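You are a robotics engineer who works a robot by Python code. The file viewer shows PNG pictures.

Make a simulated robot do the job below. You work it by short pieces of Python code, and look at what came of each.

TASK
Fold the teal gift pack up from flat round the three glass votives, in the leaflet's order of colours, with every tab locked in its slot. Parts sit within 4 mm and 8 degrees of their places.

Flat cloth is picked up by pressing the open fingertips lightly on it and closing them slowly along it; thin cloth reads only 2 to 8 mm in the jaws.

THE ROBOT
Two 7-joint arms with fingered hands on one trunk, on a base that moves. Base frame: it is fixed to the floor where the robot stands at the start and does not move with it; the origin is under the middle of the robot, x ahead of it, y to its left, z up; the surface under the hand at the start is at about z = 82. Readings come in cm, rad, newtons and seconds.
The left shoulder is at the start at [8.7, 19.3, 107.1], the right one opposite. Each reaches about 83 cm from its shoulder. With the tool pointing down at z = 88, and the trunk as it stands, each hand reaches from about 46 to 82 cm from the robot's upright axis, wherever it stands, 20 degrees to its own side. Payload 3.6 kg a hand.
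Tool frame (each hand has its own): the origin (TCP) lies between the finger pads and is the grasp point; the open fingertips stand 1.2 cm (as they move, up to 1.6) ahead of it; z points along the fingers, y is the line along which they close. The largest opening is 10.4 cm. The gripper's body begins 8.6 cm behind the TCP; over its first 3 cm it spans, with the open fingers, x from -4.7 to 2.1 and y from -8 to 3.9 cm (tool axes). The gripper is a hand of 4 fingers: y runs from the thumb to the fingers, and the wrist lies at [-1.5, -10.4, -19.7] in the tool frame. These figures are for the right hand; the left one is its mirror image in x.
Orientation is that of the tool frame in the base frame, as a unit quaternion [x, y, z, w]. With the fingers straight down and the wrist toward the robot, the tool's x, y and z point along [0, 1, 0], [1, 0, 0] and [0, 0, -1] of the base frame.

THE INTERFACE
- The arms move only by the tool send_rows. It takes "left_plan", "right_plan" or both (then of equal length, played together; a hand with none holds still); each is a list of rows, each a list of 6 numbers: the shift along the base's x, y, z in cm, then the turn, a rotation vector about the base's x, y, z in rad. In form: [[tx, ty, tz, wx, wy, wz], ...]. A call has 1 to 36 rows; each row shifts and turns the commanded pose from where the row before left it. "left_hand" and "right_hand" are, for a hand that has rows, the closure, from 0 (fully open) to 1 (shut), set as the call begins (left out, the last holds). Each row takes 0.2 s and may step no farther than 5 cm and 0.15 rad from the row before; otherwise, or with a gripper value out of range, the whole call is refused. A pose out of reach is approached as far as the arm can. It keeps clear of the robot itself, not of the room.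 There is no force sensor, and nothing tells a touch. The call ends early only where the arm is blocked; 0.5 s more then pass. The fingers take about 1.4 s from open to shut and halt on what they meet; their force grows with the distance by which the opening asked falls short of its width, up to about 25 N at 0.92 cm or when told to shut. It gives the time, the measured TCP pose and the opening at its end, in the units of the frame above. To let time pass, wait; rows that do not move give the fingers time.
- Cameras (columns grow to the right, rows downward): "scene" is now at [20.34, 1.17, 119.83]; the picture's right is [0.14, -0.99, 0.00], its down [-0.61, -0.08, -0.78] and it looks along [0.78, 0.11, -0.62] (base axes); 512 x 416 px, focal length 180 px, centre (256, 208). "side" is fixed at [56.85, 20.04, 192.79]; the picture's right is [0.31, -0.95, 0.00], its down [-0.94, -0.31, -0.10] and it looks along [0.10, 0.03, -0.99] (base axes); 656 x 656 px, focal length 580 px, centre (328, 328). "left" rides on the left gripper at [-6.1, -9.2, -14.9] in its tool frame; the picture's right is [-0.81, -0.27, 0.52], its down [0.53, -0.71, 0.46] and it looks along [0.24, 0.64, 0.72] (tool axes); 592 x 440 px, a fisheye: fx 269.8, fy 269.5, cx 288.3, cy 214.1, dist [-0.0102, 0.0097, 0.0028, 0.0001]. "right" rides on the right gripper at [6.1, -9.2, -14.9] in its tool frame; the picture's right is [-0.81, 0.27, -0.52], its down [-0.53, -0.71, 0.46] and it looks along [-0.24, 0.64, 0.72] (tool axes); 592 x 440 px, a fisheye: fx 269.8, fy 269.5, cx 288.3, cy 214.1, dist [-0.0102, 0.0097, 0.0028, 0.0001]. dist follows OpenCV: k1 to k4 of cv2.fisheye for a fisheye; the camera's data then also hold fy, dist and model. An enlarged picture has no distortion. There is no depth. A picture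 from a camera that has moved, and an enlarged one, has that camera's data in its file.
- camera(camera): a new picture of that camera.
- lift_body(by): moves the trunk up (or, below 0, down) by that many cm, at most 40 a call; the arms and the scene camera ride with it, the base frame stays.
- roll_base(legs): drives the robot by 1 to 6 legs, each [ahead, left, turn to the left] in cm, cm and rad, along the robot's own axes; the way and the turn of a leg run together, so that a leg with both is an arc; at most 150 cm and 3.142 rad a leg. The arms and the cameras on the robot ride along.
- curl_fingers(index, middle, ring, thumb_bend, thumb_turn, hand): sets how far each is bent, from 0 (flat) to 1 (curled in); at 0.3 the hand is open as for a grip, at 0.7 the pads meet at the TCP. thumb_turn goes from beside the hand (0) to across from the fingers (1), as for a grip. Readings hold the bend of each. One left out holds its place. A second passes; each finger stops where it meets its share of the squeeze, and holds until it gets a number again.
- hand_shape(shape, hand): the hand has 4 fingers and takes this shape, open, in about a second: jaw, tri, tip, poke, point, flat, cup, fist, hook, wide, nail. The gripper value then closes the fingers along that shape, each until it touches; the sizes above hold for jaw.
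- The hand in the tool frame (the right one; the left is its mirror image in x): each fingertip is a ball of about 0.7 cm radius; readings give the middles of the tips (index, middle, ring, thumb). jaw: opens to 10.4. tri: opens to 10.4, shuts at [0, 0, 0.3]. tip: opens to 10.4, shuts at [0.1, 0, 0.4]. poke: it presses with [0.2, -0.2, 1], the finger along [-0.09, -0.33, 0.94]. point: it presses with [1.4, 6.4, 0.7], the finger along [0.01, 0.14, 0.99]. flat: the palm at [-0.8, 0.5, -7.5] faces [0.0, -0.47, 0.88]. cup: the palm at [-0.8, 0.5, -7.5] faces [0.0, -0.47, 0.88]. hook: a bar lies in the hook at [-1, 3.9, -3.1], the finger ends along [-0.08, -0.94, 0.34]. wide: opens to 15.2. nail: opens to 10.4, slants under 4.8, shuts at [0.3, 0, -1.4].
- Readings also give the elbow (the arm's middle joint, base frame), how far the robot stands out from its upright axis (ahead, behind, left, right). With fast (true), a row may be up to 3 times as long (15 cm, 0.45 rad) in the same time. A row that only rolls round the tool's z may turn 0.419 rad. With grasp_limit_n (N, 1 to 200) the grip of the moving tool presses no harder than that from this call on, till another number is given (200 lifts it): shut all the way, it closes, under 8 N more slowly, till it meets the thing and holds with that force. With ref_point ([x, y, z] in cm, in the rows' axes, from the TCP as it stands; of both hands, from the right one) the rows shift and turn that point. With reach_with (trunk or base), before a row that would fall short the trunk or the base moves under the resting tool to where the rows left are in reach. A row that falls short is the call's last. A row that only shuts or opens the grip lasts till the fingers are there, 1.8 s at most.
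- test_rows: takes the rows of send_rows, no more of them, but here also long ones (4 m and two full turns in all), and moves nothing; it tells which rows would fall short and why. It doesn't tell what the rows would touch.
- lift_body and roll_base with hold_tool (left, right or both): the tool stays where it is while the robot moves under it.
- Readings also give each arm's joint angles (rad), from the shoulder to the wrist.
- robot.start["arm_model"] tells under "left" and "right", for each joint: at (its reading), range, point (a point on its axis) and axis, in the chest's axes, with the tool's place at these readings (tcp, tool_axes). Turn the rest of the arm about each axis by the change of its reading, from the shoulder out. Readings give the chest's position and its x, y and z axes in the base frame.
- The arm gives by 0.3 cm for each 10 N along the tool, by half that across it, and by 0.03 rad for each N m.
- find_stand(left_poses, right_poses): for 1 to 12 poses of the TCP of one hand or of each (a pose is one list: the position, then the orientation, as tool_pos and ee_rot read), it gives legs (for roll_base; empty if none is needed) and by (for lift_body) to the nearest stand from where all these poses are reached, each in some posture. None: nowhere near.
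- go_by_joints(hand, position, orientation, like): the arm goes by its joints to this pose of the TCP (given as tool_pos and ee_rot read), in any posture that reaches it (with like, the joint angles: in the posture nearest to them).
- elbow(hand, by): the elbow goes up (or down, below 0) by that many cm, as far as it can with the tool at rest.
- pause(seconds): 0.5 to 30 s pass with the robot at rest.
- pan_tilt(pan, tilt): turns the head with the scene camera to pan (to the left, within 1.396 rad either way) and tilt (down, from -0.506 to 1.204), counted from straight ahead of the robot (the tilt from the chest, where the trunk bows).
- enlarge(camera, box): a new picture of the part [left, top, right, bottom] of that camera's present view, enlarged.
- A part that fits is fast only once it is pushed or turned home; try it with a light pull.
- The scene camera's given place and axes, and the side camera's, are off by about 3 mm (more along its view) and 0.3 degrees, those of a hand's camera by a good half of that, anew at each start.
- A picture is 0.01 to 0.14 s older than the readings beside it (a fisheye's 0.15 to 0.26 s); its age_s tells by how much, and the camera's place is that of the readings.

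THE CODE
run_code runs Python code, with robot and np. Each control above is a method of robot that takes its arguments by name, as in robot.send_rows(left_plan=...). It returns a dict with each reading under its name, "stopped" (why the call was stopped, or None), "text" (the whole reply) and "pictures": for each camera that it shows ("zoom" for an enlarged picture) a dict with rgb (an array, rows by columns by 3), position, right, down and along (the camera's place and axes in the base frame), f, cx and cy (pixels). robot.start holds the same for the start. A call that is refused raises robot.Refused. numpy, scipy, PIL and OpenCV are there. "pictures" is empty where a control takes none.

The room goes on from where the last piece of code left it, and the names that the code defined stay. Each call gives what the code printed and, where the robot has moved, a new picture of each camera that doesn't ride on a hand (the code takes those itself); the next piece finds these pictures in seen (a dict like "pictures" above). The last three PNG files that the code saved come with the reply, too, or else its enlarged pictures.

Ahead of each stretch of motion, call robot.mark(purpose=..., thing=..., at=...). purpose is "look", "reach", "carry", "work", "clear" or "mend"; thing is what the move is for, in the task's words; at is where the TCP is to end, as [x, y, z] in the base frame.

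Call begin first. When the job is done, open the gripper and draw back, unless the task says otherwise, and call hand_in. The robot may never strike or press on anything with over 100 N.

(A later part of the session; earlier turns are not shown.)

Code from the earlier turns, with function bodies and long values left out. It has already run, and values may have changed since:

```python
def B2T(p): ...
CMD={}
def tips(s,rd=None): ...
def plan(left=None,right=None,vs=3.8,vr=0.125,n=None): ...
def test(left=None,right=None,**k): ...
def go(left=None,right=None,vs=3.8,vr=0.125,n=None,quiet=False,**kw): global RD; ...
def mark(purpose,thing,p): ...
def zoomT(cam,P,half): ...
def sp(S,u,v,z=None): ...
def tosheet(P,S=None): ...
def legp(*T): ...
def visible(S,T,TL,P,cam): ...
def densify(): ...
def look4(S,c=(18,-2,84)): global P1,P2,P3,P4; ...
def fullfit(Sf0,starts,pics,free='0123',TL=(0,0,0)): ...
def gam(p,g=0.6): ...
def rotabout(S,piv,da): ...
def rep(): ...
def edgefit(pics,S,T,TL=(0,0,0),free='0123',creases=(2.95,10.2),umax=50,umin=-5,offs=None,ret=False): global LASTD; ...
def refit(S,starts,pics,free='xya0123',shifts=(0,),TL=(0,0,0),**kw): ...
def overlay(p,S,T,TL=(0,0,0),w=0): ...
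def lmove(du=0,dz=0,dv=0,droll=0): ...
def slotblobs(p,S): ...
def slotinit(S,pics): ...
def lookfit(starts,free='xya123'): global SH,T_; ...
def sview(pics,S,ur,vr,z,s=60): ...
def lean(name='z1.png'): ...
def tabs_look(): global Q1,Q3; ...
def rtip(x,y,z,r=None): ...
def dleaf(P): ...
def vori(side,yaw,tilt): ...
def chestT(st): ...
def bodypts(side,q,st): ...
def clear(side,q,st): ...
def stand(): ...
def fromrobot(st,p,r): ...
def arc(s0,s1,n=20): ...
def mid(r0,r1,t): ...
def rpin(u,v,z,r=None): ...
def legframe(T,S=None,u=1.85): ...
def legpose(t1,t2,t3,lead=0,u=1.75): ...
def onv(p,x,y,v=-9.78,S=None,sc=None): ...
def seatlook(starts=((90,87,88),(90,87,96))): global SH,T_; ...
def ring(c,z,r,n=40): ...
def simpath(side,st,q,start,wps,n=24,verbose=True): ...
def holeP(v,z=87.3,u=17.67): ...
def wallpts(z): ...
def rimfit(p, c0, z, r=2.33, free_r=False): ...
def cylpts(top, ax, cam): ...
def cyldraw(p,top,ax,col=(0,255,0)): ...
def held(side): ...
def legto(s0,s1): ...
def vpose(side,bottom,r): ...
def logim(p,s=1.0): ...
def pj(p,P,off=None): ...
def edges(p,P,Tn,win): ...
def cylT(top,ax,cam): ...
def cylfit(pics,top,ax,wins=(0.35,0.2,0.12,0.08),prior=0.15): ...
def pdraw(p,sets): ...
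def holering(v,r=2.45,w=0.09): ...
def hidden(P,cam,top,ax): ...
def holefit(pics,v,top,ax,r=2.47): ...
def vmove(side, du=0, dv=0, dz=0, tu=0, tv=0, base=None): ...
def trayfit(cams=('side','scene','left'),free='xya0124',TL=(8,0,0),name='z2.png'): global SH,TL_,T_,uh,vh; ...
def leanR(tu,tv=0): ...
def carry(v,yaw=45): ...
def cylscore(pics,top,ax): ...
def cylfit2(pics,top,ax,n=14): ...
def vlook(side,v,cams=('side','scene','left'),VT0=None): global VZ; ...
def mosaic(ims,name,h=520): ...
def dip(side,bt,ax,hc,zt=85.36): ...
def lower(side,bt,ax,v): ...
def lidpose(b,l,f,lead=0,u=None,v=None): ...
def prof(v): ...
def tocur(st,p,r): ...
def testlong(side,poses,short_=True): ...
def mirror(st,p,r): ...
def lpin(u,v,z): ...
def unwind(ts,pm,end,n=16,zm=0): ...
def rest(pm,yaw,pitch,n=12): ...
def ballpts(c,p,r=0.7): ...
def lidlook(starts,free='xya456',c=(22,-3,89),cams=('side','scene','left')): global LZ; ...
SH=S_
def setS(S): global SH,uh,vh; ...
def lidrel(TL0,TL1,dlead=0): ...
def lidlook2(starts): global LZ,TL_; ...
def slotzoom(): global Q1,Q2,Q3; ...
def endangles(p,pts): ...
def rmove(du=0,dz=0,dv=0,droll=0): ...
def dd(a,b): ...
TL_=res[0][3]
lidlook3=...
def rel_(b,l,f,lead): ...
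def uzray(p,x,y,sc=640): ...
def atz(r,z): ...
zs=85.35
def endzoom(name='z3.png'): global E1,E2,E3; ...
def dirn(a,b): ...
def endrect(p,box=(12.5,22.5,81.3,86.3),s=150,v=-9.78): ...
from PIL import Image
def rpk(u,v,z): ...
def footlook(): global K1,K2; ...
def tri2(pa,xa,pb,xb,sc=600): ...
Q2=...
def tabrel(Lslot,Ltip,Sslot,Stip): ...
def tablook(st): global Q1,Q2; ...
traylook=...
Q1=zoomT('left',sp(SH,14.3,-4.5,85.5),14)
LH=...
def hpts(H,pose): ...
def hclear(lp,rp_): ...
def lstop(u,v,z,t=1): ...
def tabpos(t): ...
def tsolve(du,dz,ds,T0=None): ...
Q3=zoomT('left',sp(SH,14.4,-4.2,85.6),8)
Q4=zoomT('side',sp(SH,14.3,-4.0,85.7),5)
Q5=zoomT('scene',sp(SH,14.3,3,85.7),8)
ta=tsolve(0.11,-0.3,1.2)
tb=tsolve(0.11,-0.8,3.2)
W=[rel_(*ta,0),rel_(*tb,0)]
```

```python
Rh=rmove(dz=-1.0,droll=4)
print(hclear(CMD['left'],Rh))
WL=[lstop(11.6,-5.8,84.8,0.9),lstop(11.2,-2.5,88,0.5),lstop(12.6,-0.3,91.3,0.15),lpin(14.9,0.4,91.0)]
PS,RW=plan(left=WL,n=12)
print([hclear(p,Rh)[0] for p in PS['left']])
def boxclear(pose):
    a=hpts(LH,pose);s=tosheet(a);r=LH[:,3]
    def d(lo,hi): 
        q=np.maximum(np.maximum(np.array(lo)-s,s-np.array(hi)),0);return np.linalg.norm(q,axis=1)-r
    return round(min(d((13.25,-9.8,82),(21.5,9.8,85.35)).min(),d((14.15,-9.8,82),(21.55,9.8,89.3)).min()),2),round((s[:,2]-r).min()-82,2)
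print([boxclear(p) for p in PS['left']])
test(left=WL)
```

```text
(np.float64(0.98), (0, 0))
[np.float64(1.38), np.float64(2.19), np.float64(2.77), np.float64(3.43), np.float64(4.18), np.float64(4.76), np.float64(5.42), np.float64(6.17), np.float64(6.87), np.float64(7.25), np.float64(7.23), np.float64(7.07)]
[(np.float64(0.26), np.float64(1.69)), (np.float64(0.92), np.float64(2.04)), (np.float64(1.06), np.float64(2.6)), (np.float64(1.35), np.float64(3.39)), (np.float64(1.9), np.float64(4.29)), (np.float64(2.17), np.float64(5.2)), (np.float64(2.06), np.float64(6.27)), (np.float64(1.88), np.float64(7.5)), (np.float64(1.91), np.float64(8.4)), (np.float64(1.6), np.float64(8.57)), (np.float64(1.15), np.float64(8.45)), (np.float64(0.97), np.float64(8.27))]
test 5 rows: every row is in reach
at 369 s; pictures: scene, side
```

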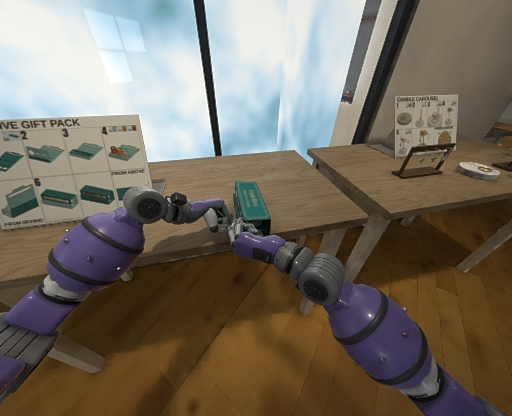

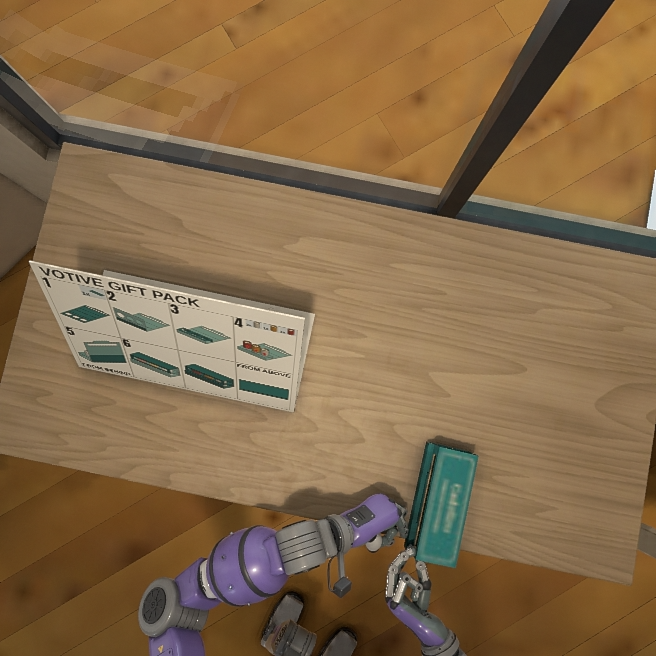

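```python
mark('work','gift pack lid (push its tab home)',Rh[0])
go(right=[Rh],n=4,quiet=True)
mark('reach','gift pack lid (press it over the tab)',WL[-1][0])
go(left=WL,n=10)
robot.pause(seconds=0.5)
lidlook3([(90,90,90)],c=(17,-1,87),cams=('side','scene','left','right'))
traylook()
print(tosheet(tips('left'))[0])
```

```text
t 372.3 rows 10
left pos [ 8.57 -7.4  91.36] dev [ 0.07 -0.02  0.11] rotdev [ 0.04 -0.39 -0.56] w 0.0 q [ 1.31  0.59 -0.41  1.89  0.76 -1.31  1.16]
right pos [-0.7  -6.67 87.37] dev [0.07 0.29 0.02] rotdev [0.11 0.11 0.26] w 0.01 q [ 1.04  0.42 -0.81  2.01 -2.33  0.43  1.46]
   [  8.92   6.98 -91.97] [92.38 88.52 97.04] 277.9 0.721
hand roll 269.9384102339156 tcp [13.98 -9.14 87.37] model [14.21 -9.25 87.15] tab [14.67 -0.   83.88] slot [14.26  0.   85.25]
cam [[ 24.25 -23.88  81.93]]
[14.7   0.11 91.27]
at 373 s; pictures: scene, side, z1.png, z2.png, z3.png
```

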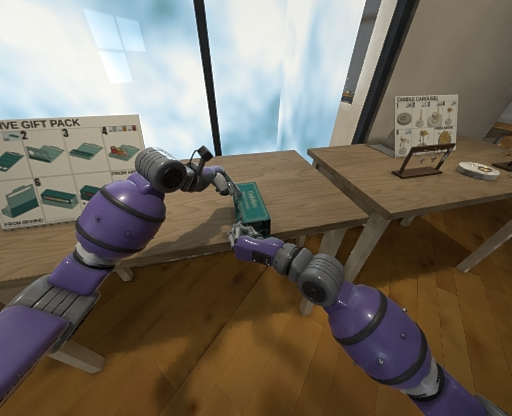

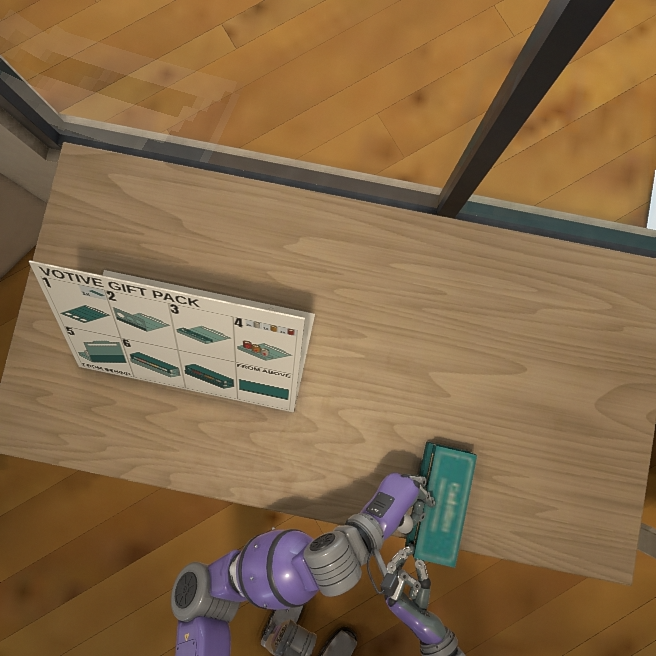

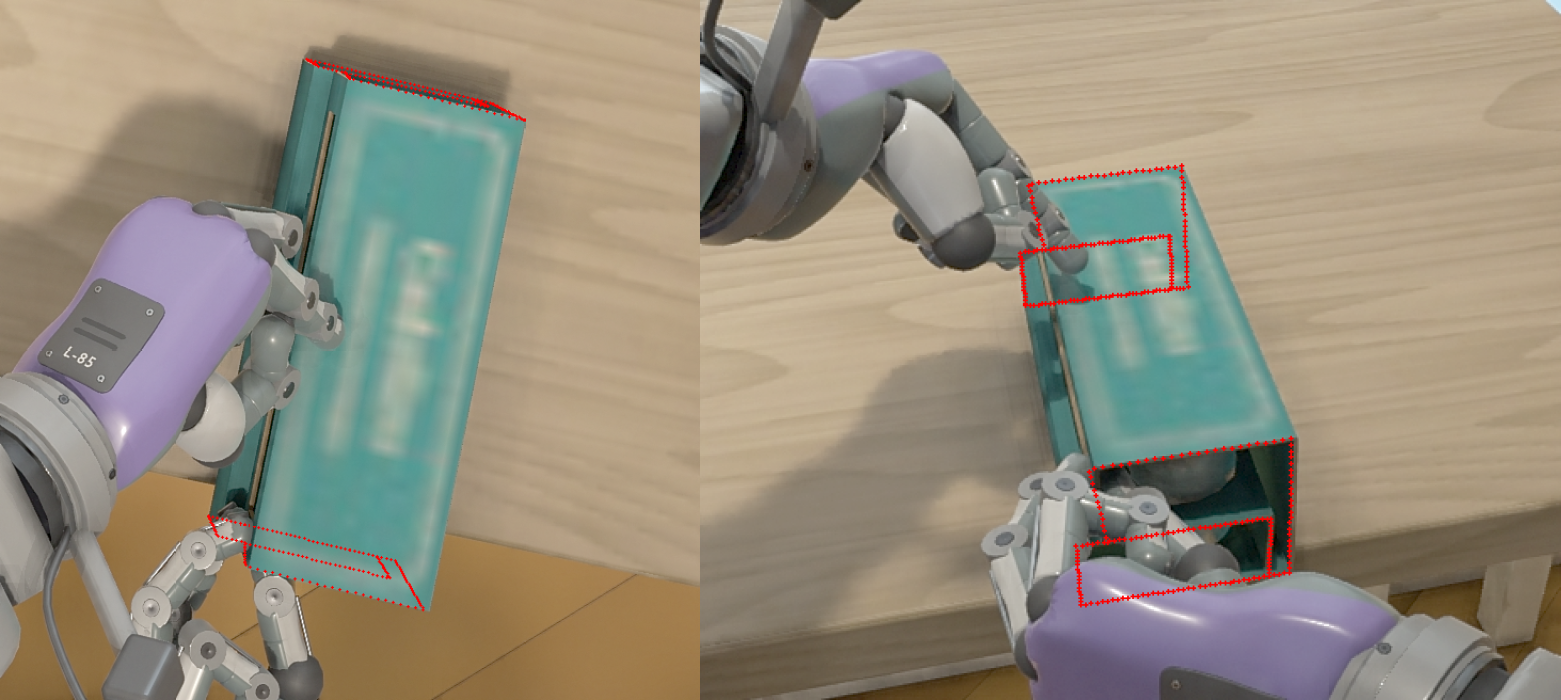

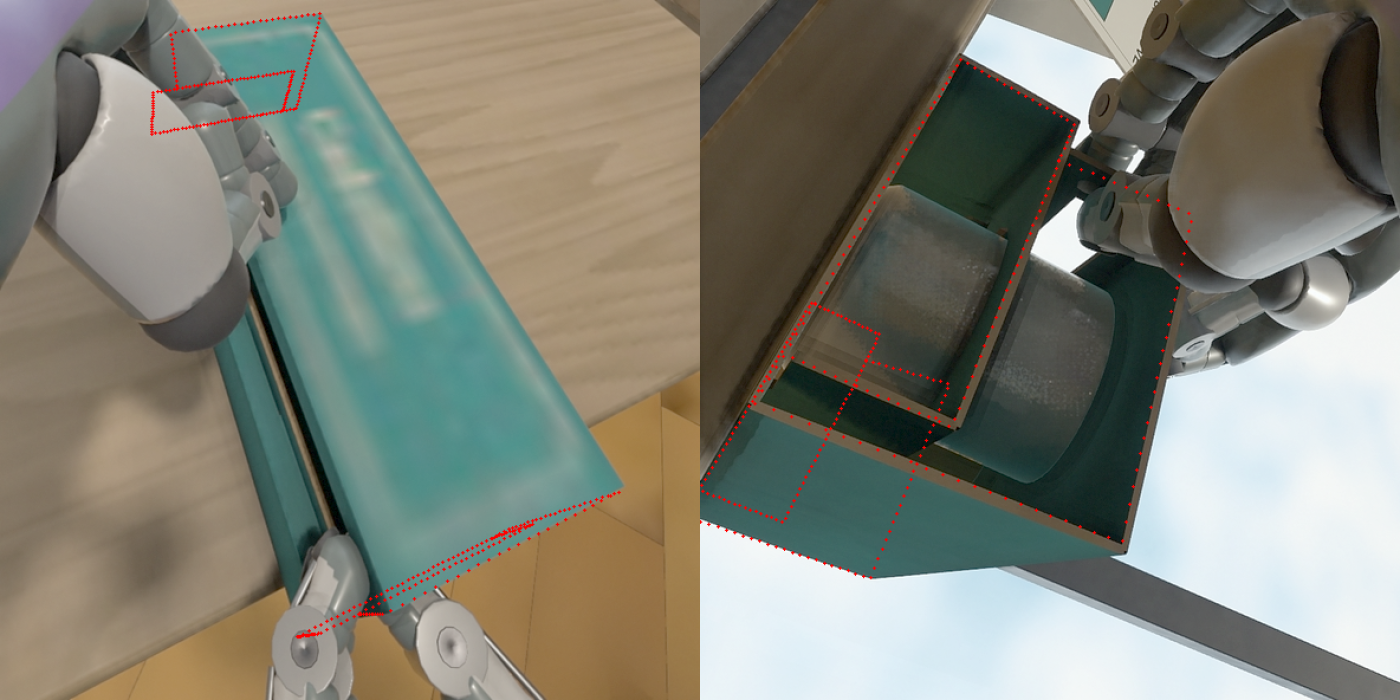

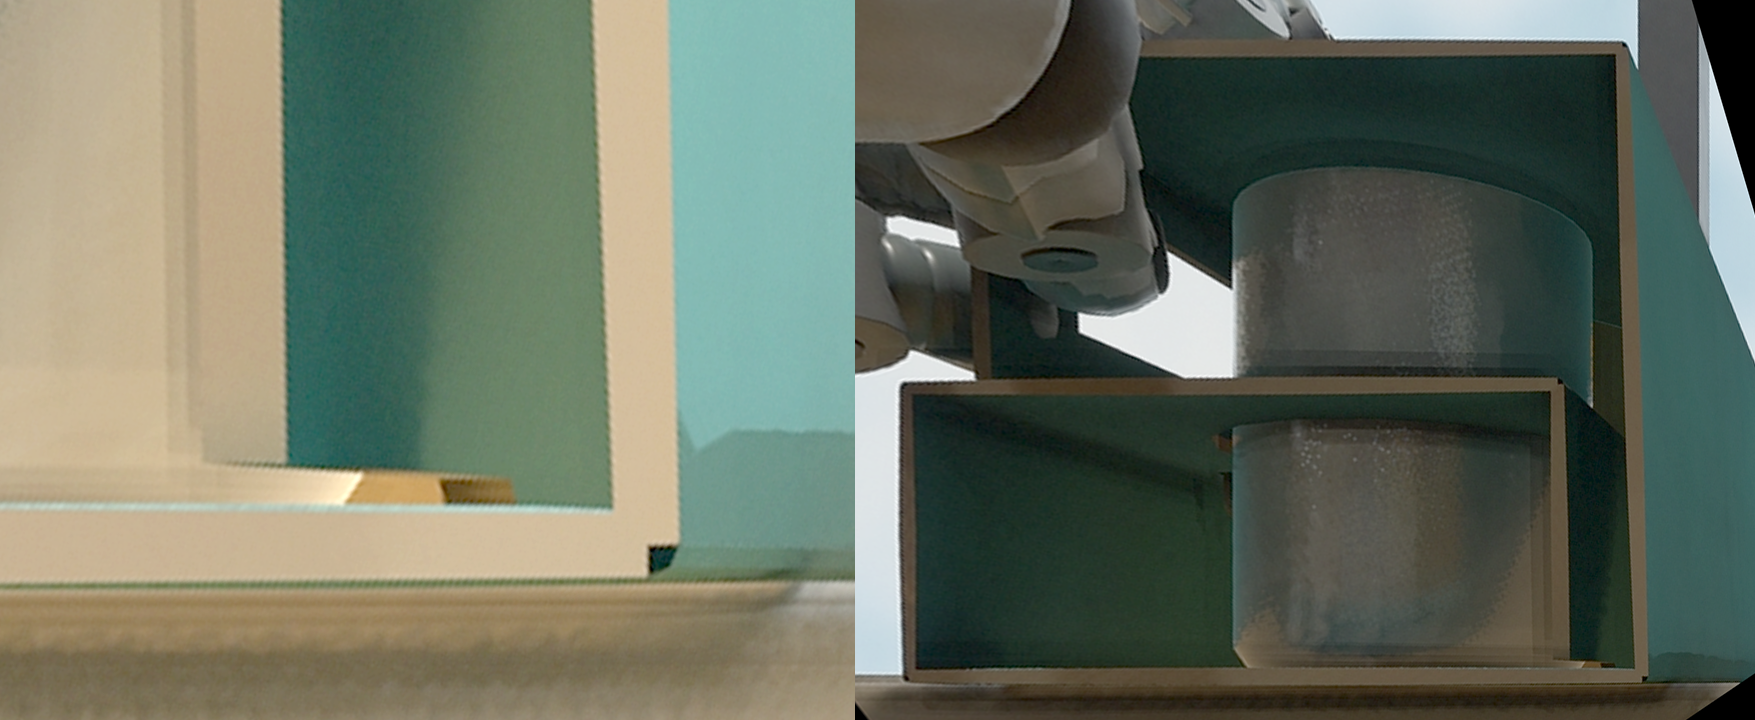

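```python
Lp=lmove(dz=-1.45,du=0.1)
mark('work','gift pack lid (press its tab home)',Lp[0])
go(left=[Lp],n=4,quiet=True)
Rw=rmove(dv=-4.5,dz=0.8,du=-1)
mark('clear','gift pack flap',Rw[0])
RD=robot.send_rows(right_plan=[[0]*6],right_hand=0.88)
print(RD['right_gripper_width'])
go(right=[rmove(dv=-1.5,dz=0.1,du=0),Rw],n=5)
robot.pause(seconds=0.5)
lidlook3([(90,90,90)],c=(17,-1,87),cams=('side','scene','left','right'),free='xya45')
traylook()
print(tosheet(tips('left'))[0])
```

```text
1.3
t 377.1 rows 5
left pos [ 8.53 -7.56 90.05] dev [ 0.04 -0.08  0.25] rotdev [-0.23 -0.56 -0.39] w 0.0 q [ 1.28  0.59 -0.41  1.89  0.75 -1.27  1.15]
right pos [-5.1  -5.79 88.04] dev [ 0.12  0.01 -0.11] rotdev [0.12 0.28 0.26] w 1.3 q [ 0.9   0.43 -0.76  2.19 -2.46  0.52  1.52]
   [  8.84   7.02 -91.72] [91.68 89.04 90.  ] 270.7 0.769
hand roll 269.93089873100166 tcp [ 13.23 -13.56  88.04] model [14.07 -9.25 87.16] tab [14.11  0.   83.86] slot [14.26  0.   85.25]
cam [[ 23.1  -28.21  82.61]]
[14.98  0.25 89.98]
at 378 s; pictures: scene, side, z1.png, z2.png, z3.png
```

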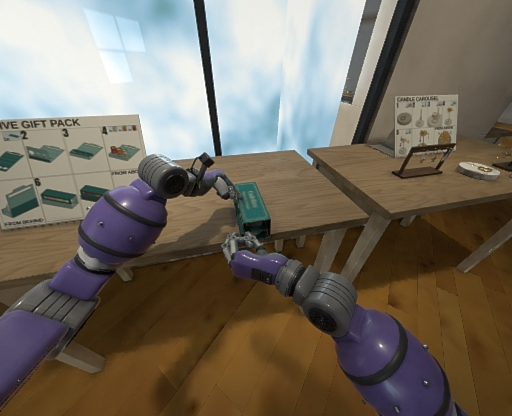

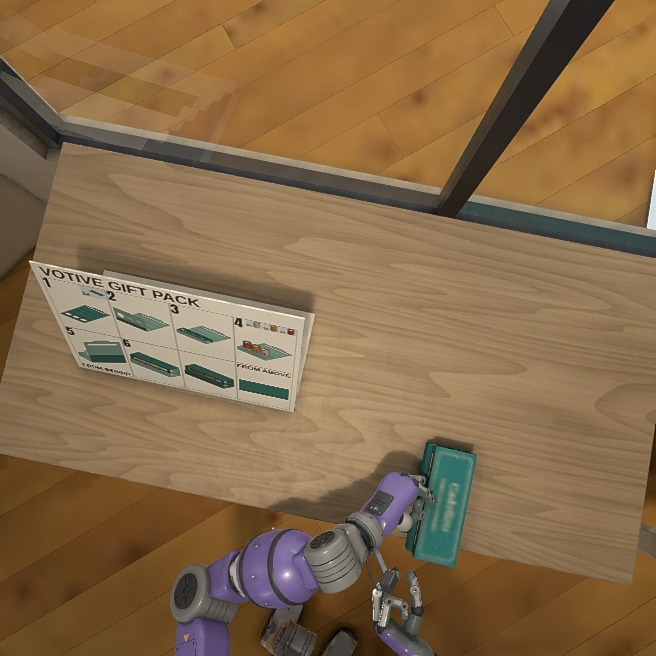

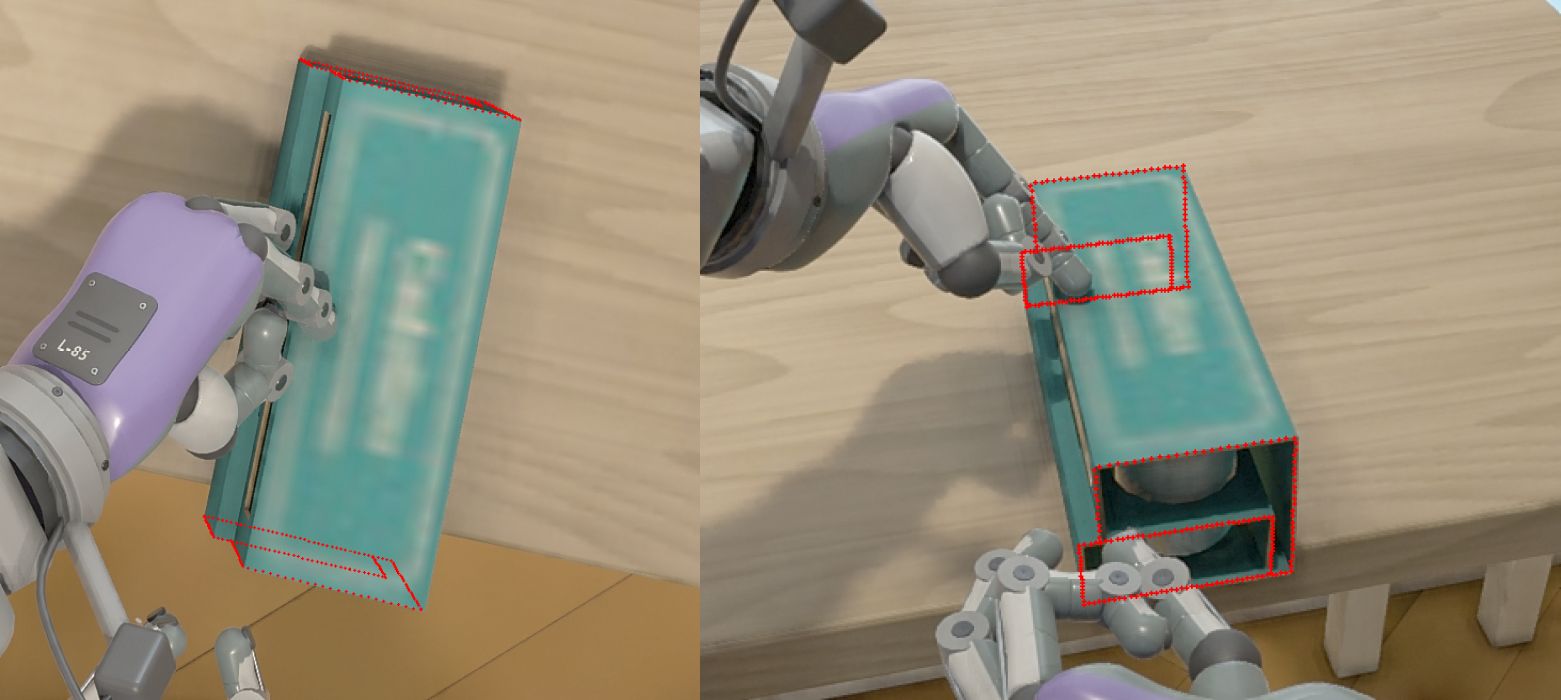

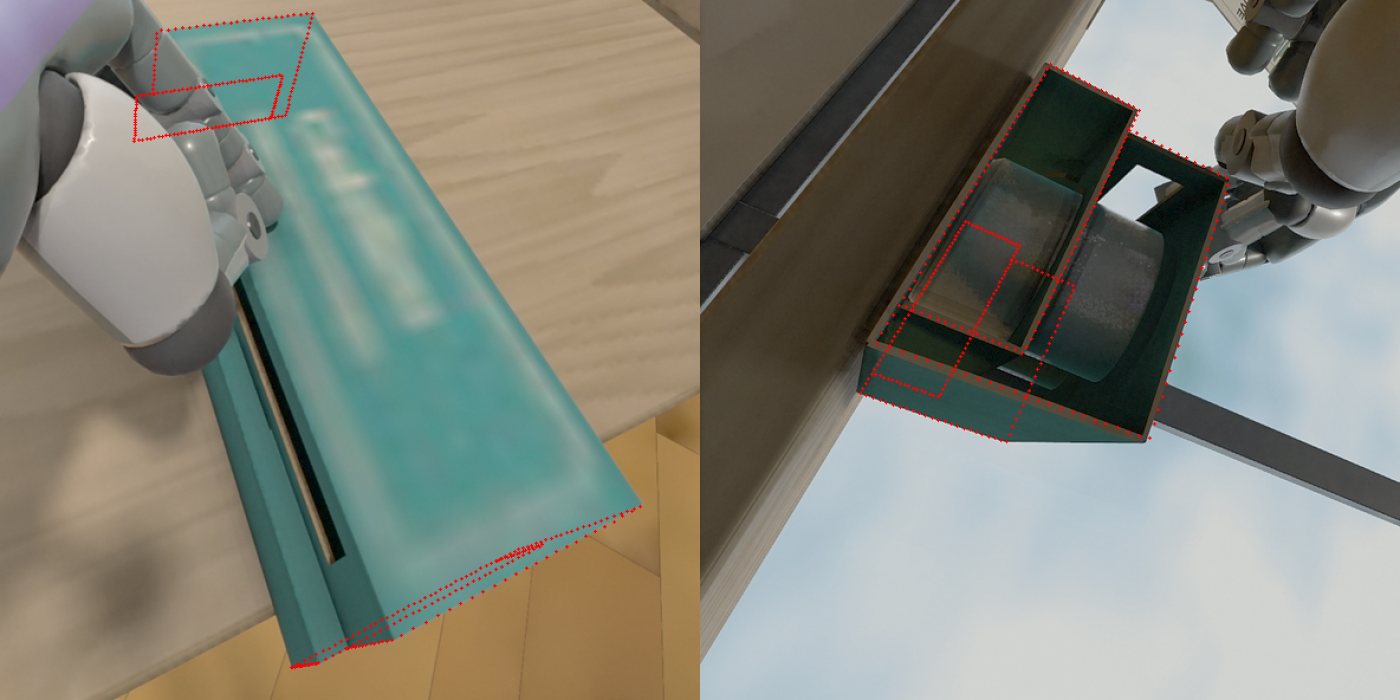

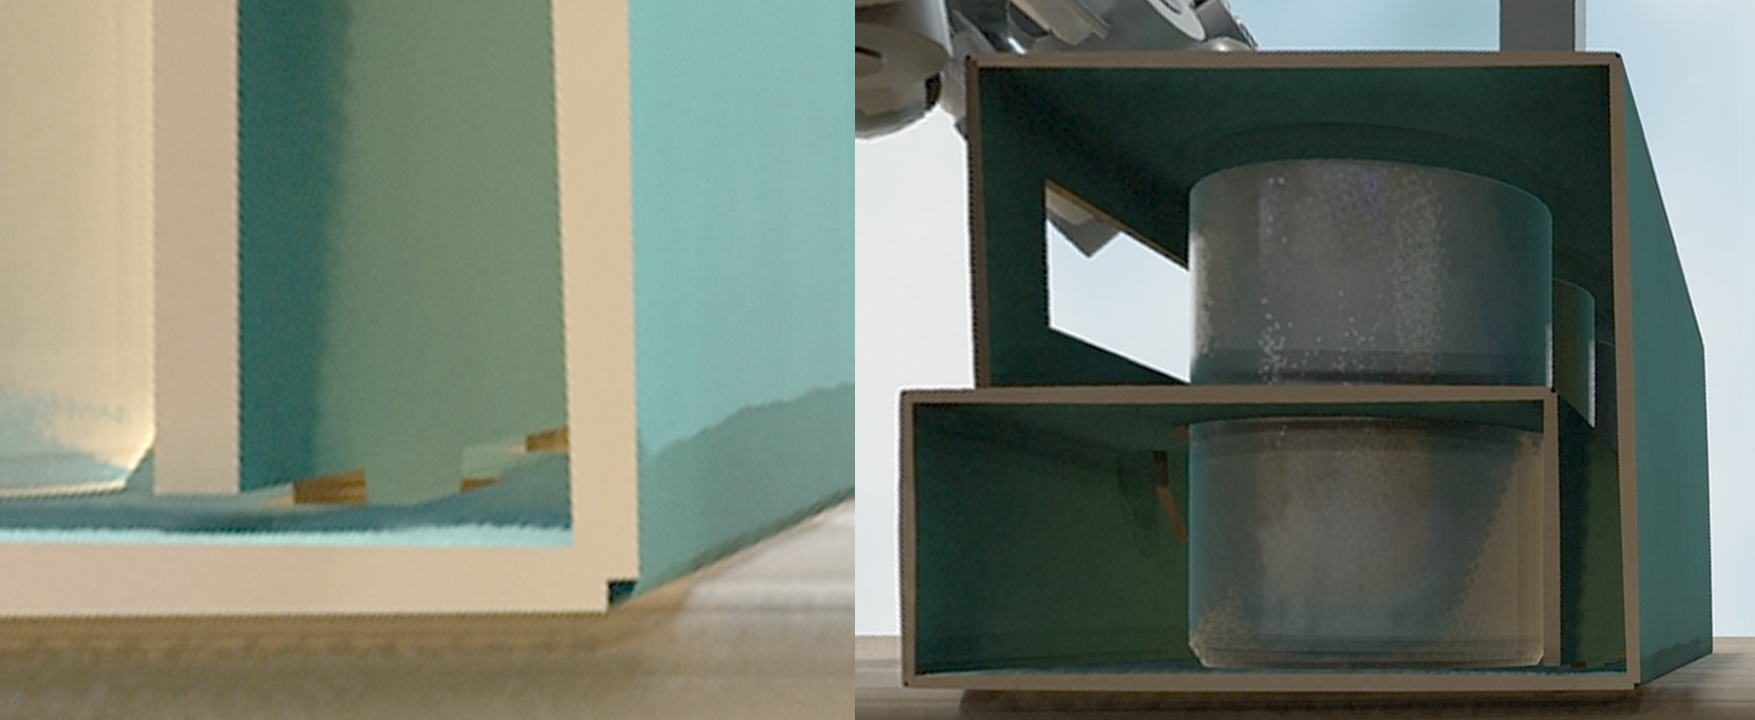

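```python
Lu=lmove(dz=1.2)
mark('clear','gift pack lid',Lu[0])
go(left=[Lu],n=7)
robot.pause(seconds=1.0)
lidlook3([(90,90,90)],c=(17,-1,87),cams=('side','scene','left','right'),free='xya45')
traylook()
print(tosheet(tips('left'))[0])
```

```text
t 379.3 rows 7
left pos [ 8.54 -7.45 90.94] dev [ 0.04  0.03 -0.06] rotdev [ 0.03 -0.54 -0.5 ] w 0.0 q [ 1.31  0.59 -0.41  1.89  0.76 -1.3   1.16]
right pos [-5.12 -5.74 88.09] dev [ 0.11  0.07 -0.06] rotdev [0.12 0.28 0.26] w 1.3 q [ 0.9   0.43 -0.76  2.19 -2.45  0.52  1.52]
   [  8.74   7.06 -91.41] [88.88 90.04 90.  ] 268.9 0.74
hand roll 269.93089873100166 tcp [ 13.14 -13.54  88.09] model [14.35 -9.25 87.38] tab [14.29  0.   84.09] slot [14.26  0.   85.25]
cam [[ 22.98 -28.21  82.6 ]]
[14.99  0.31 90.92]
at 380 s; pictures: scene, side, z1.png, z2.png, z3.png
```

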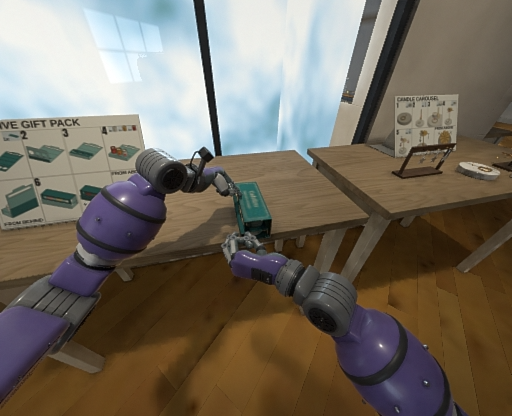

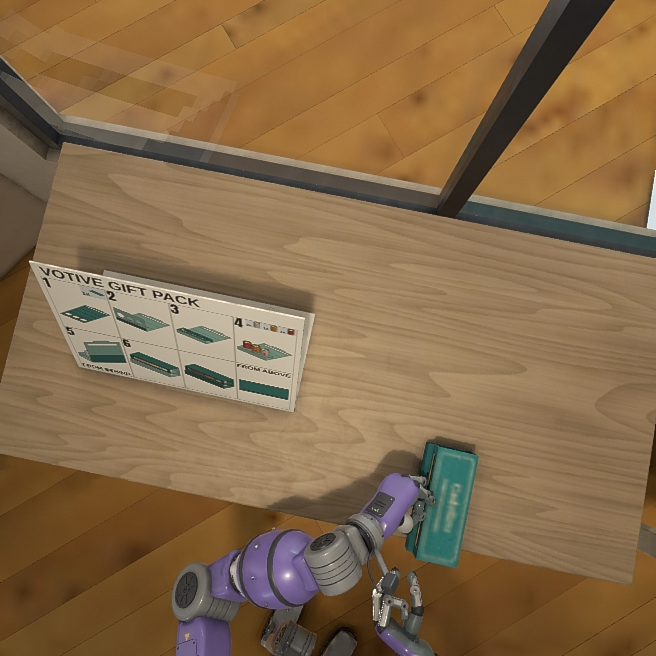

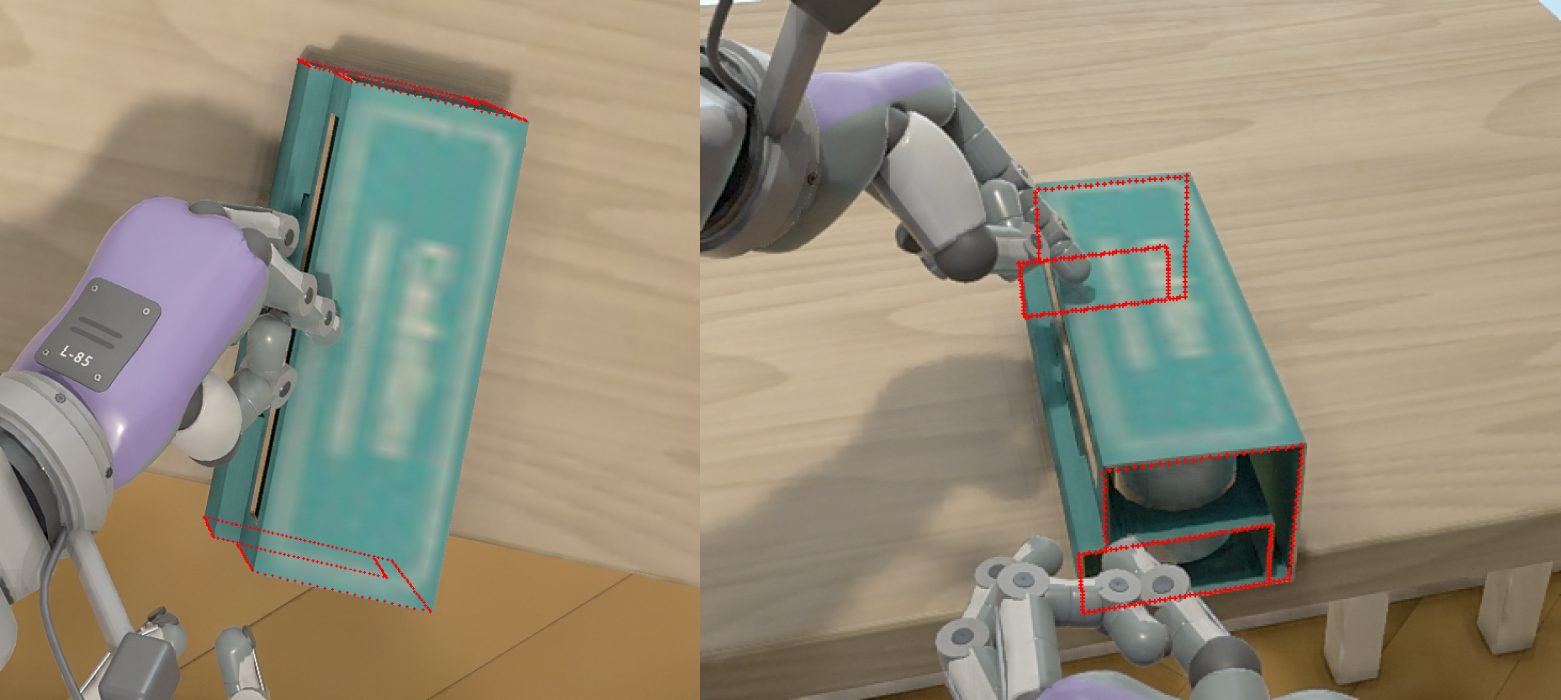

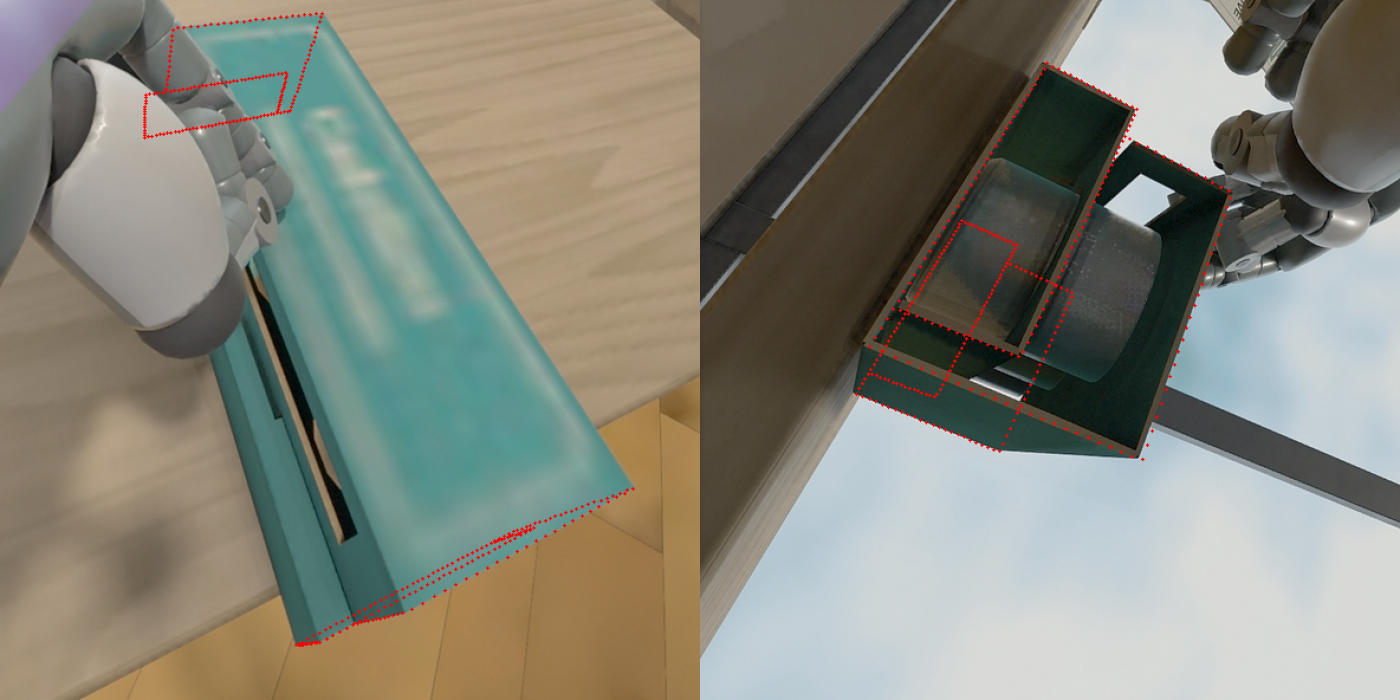

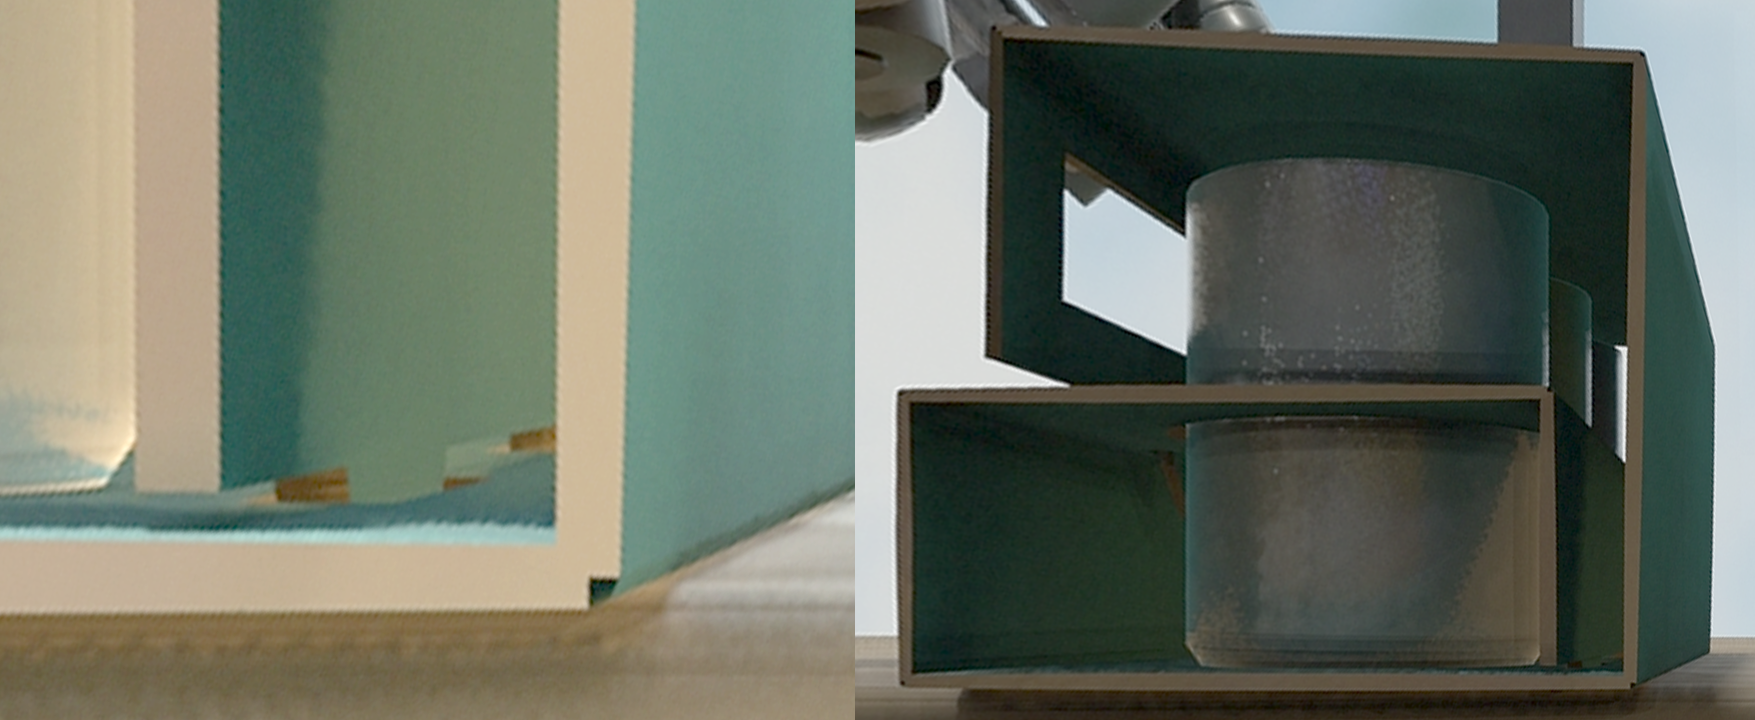

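```python
A1=zoomT('right',sp(SH,14.3,-4.0,84.8),14)
A2=zoomT('left',sp(SH,14.3,-4.3,85.5),14)
mosaic([gam(A1,0.45),gam(A2,0.55)],'z1.png',800)
r=robot.enlarge(camera='scene',box=[0,105,160,235]);Image.fromarray(r['pictures']['zoom']['rgb']).resize((1280,1040)).save('z2.png')
r=robot.enlarge(camera='side',box=[25,255,320,415]);im=Image.fromarray(r['pictures']['zoom']['rgb']);im.resize((1600,int(1600*im.size[1]/im.size[0]))).save('z3.png')
```

```text
at 380 s; pictures: z1.png, z2.png, z3.png
```

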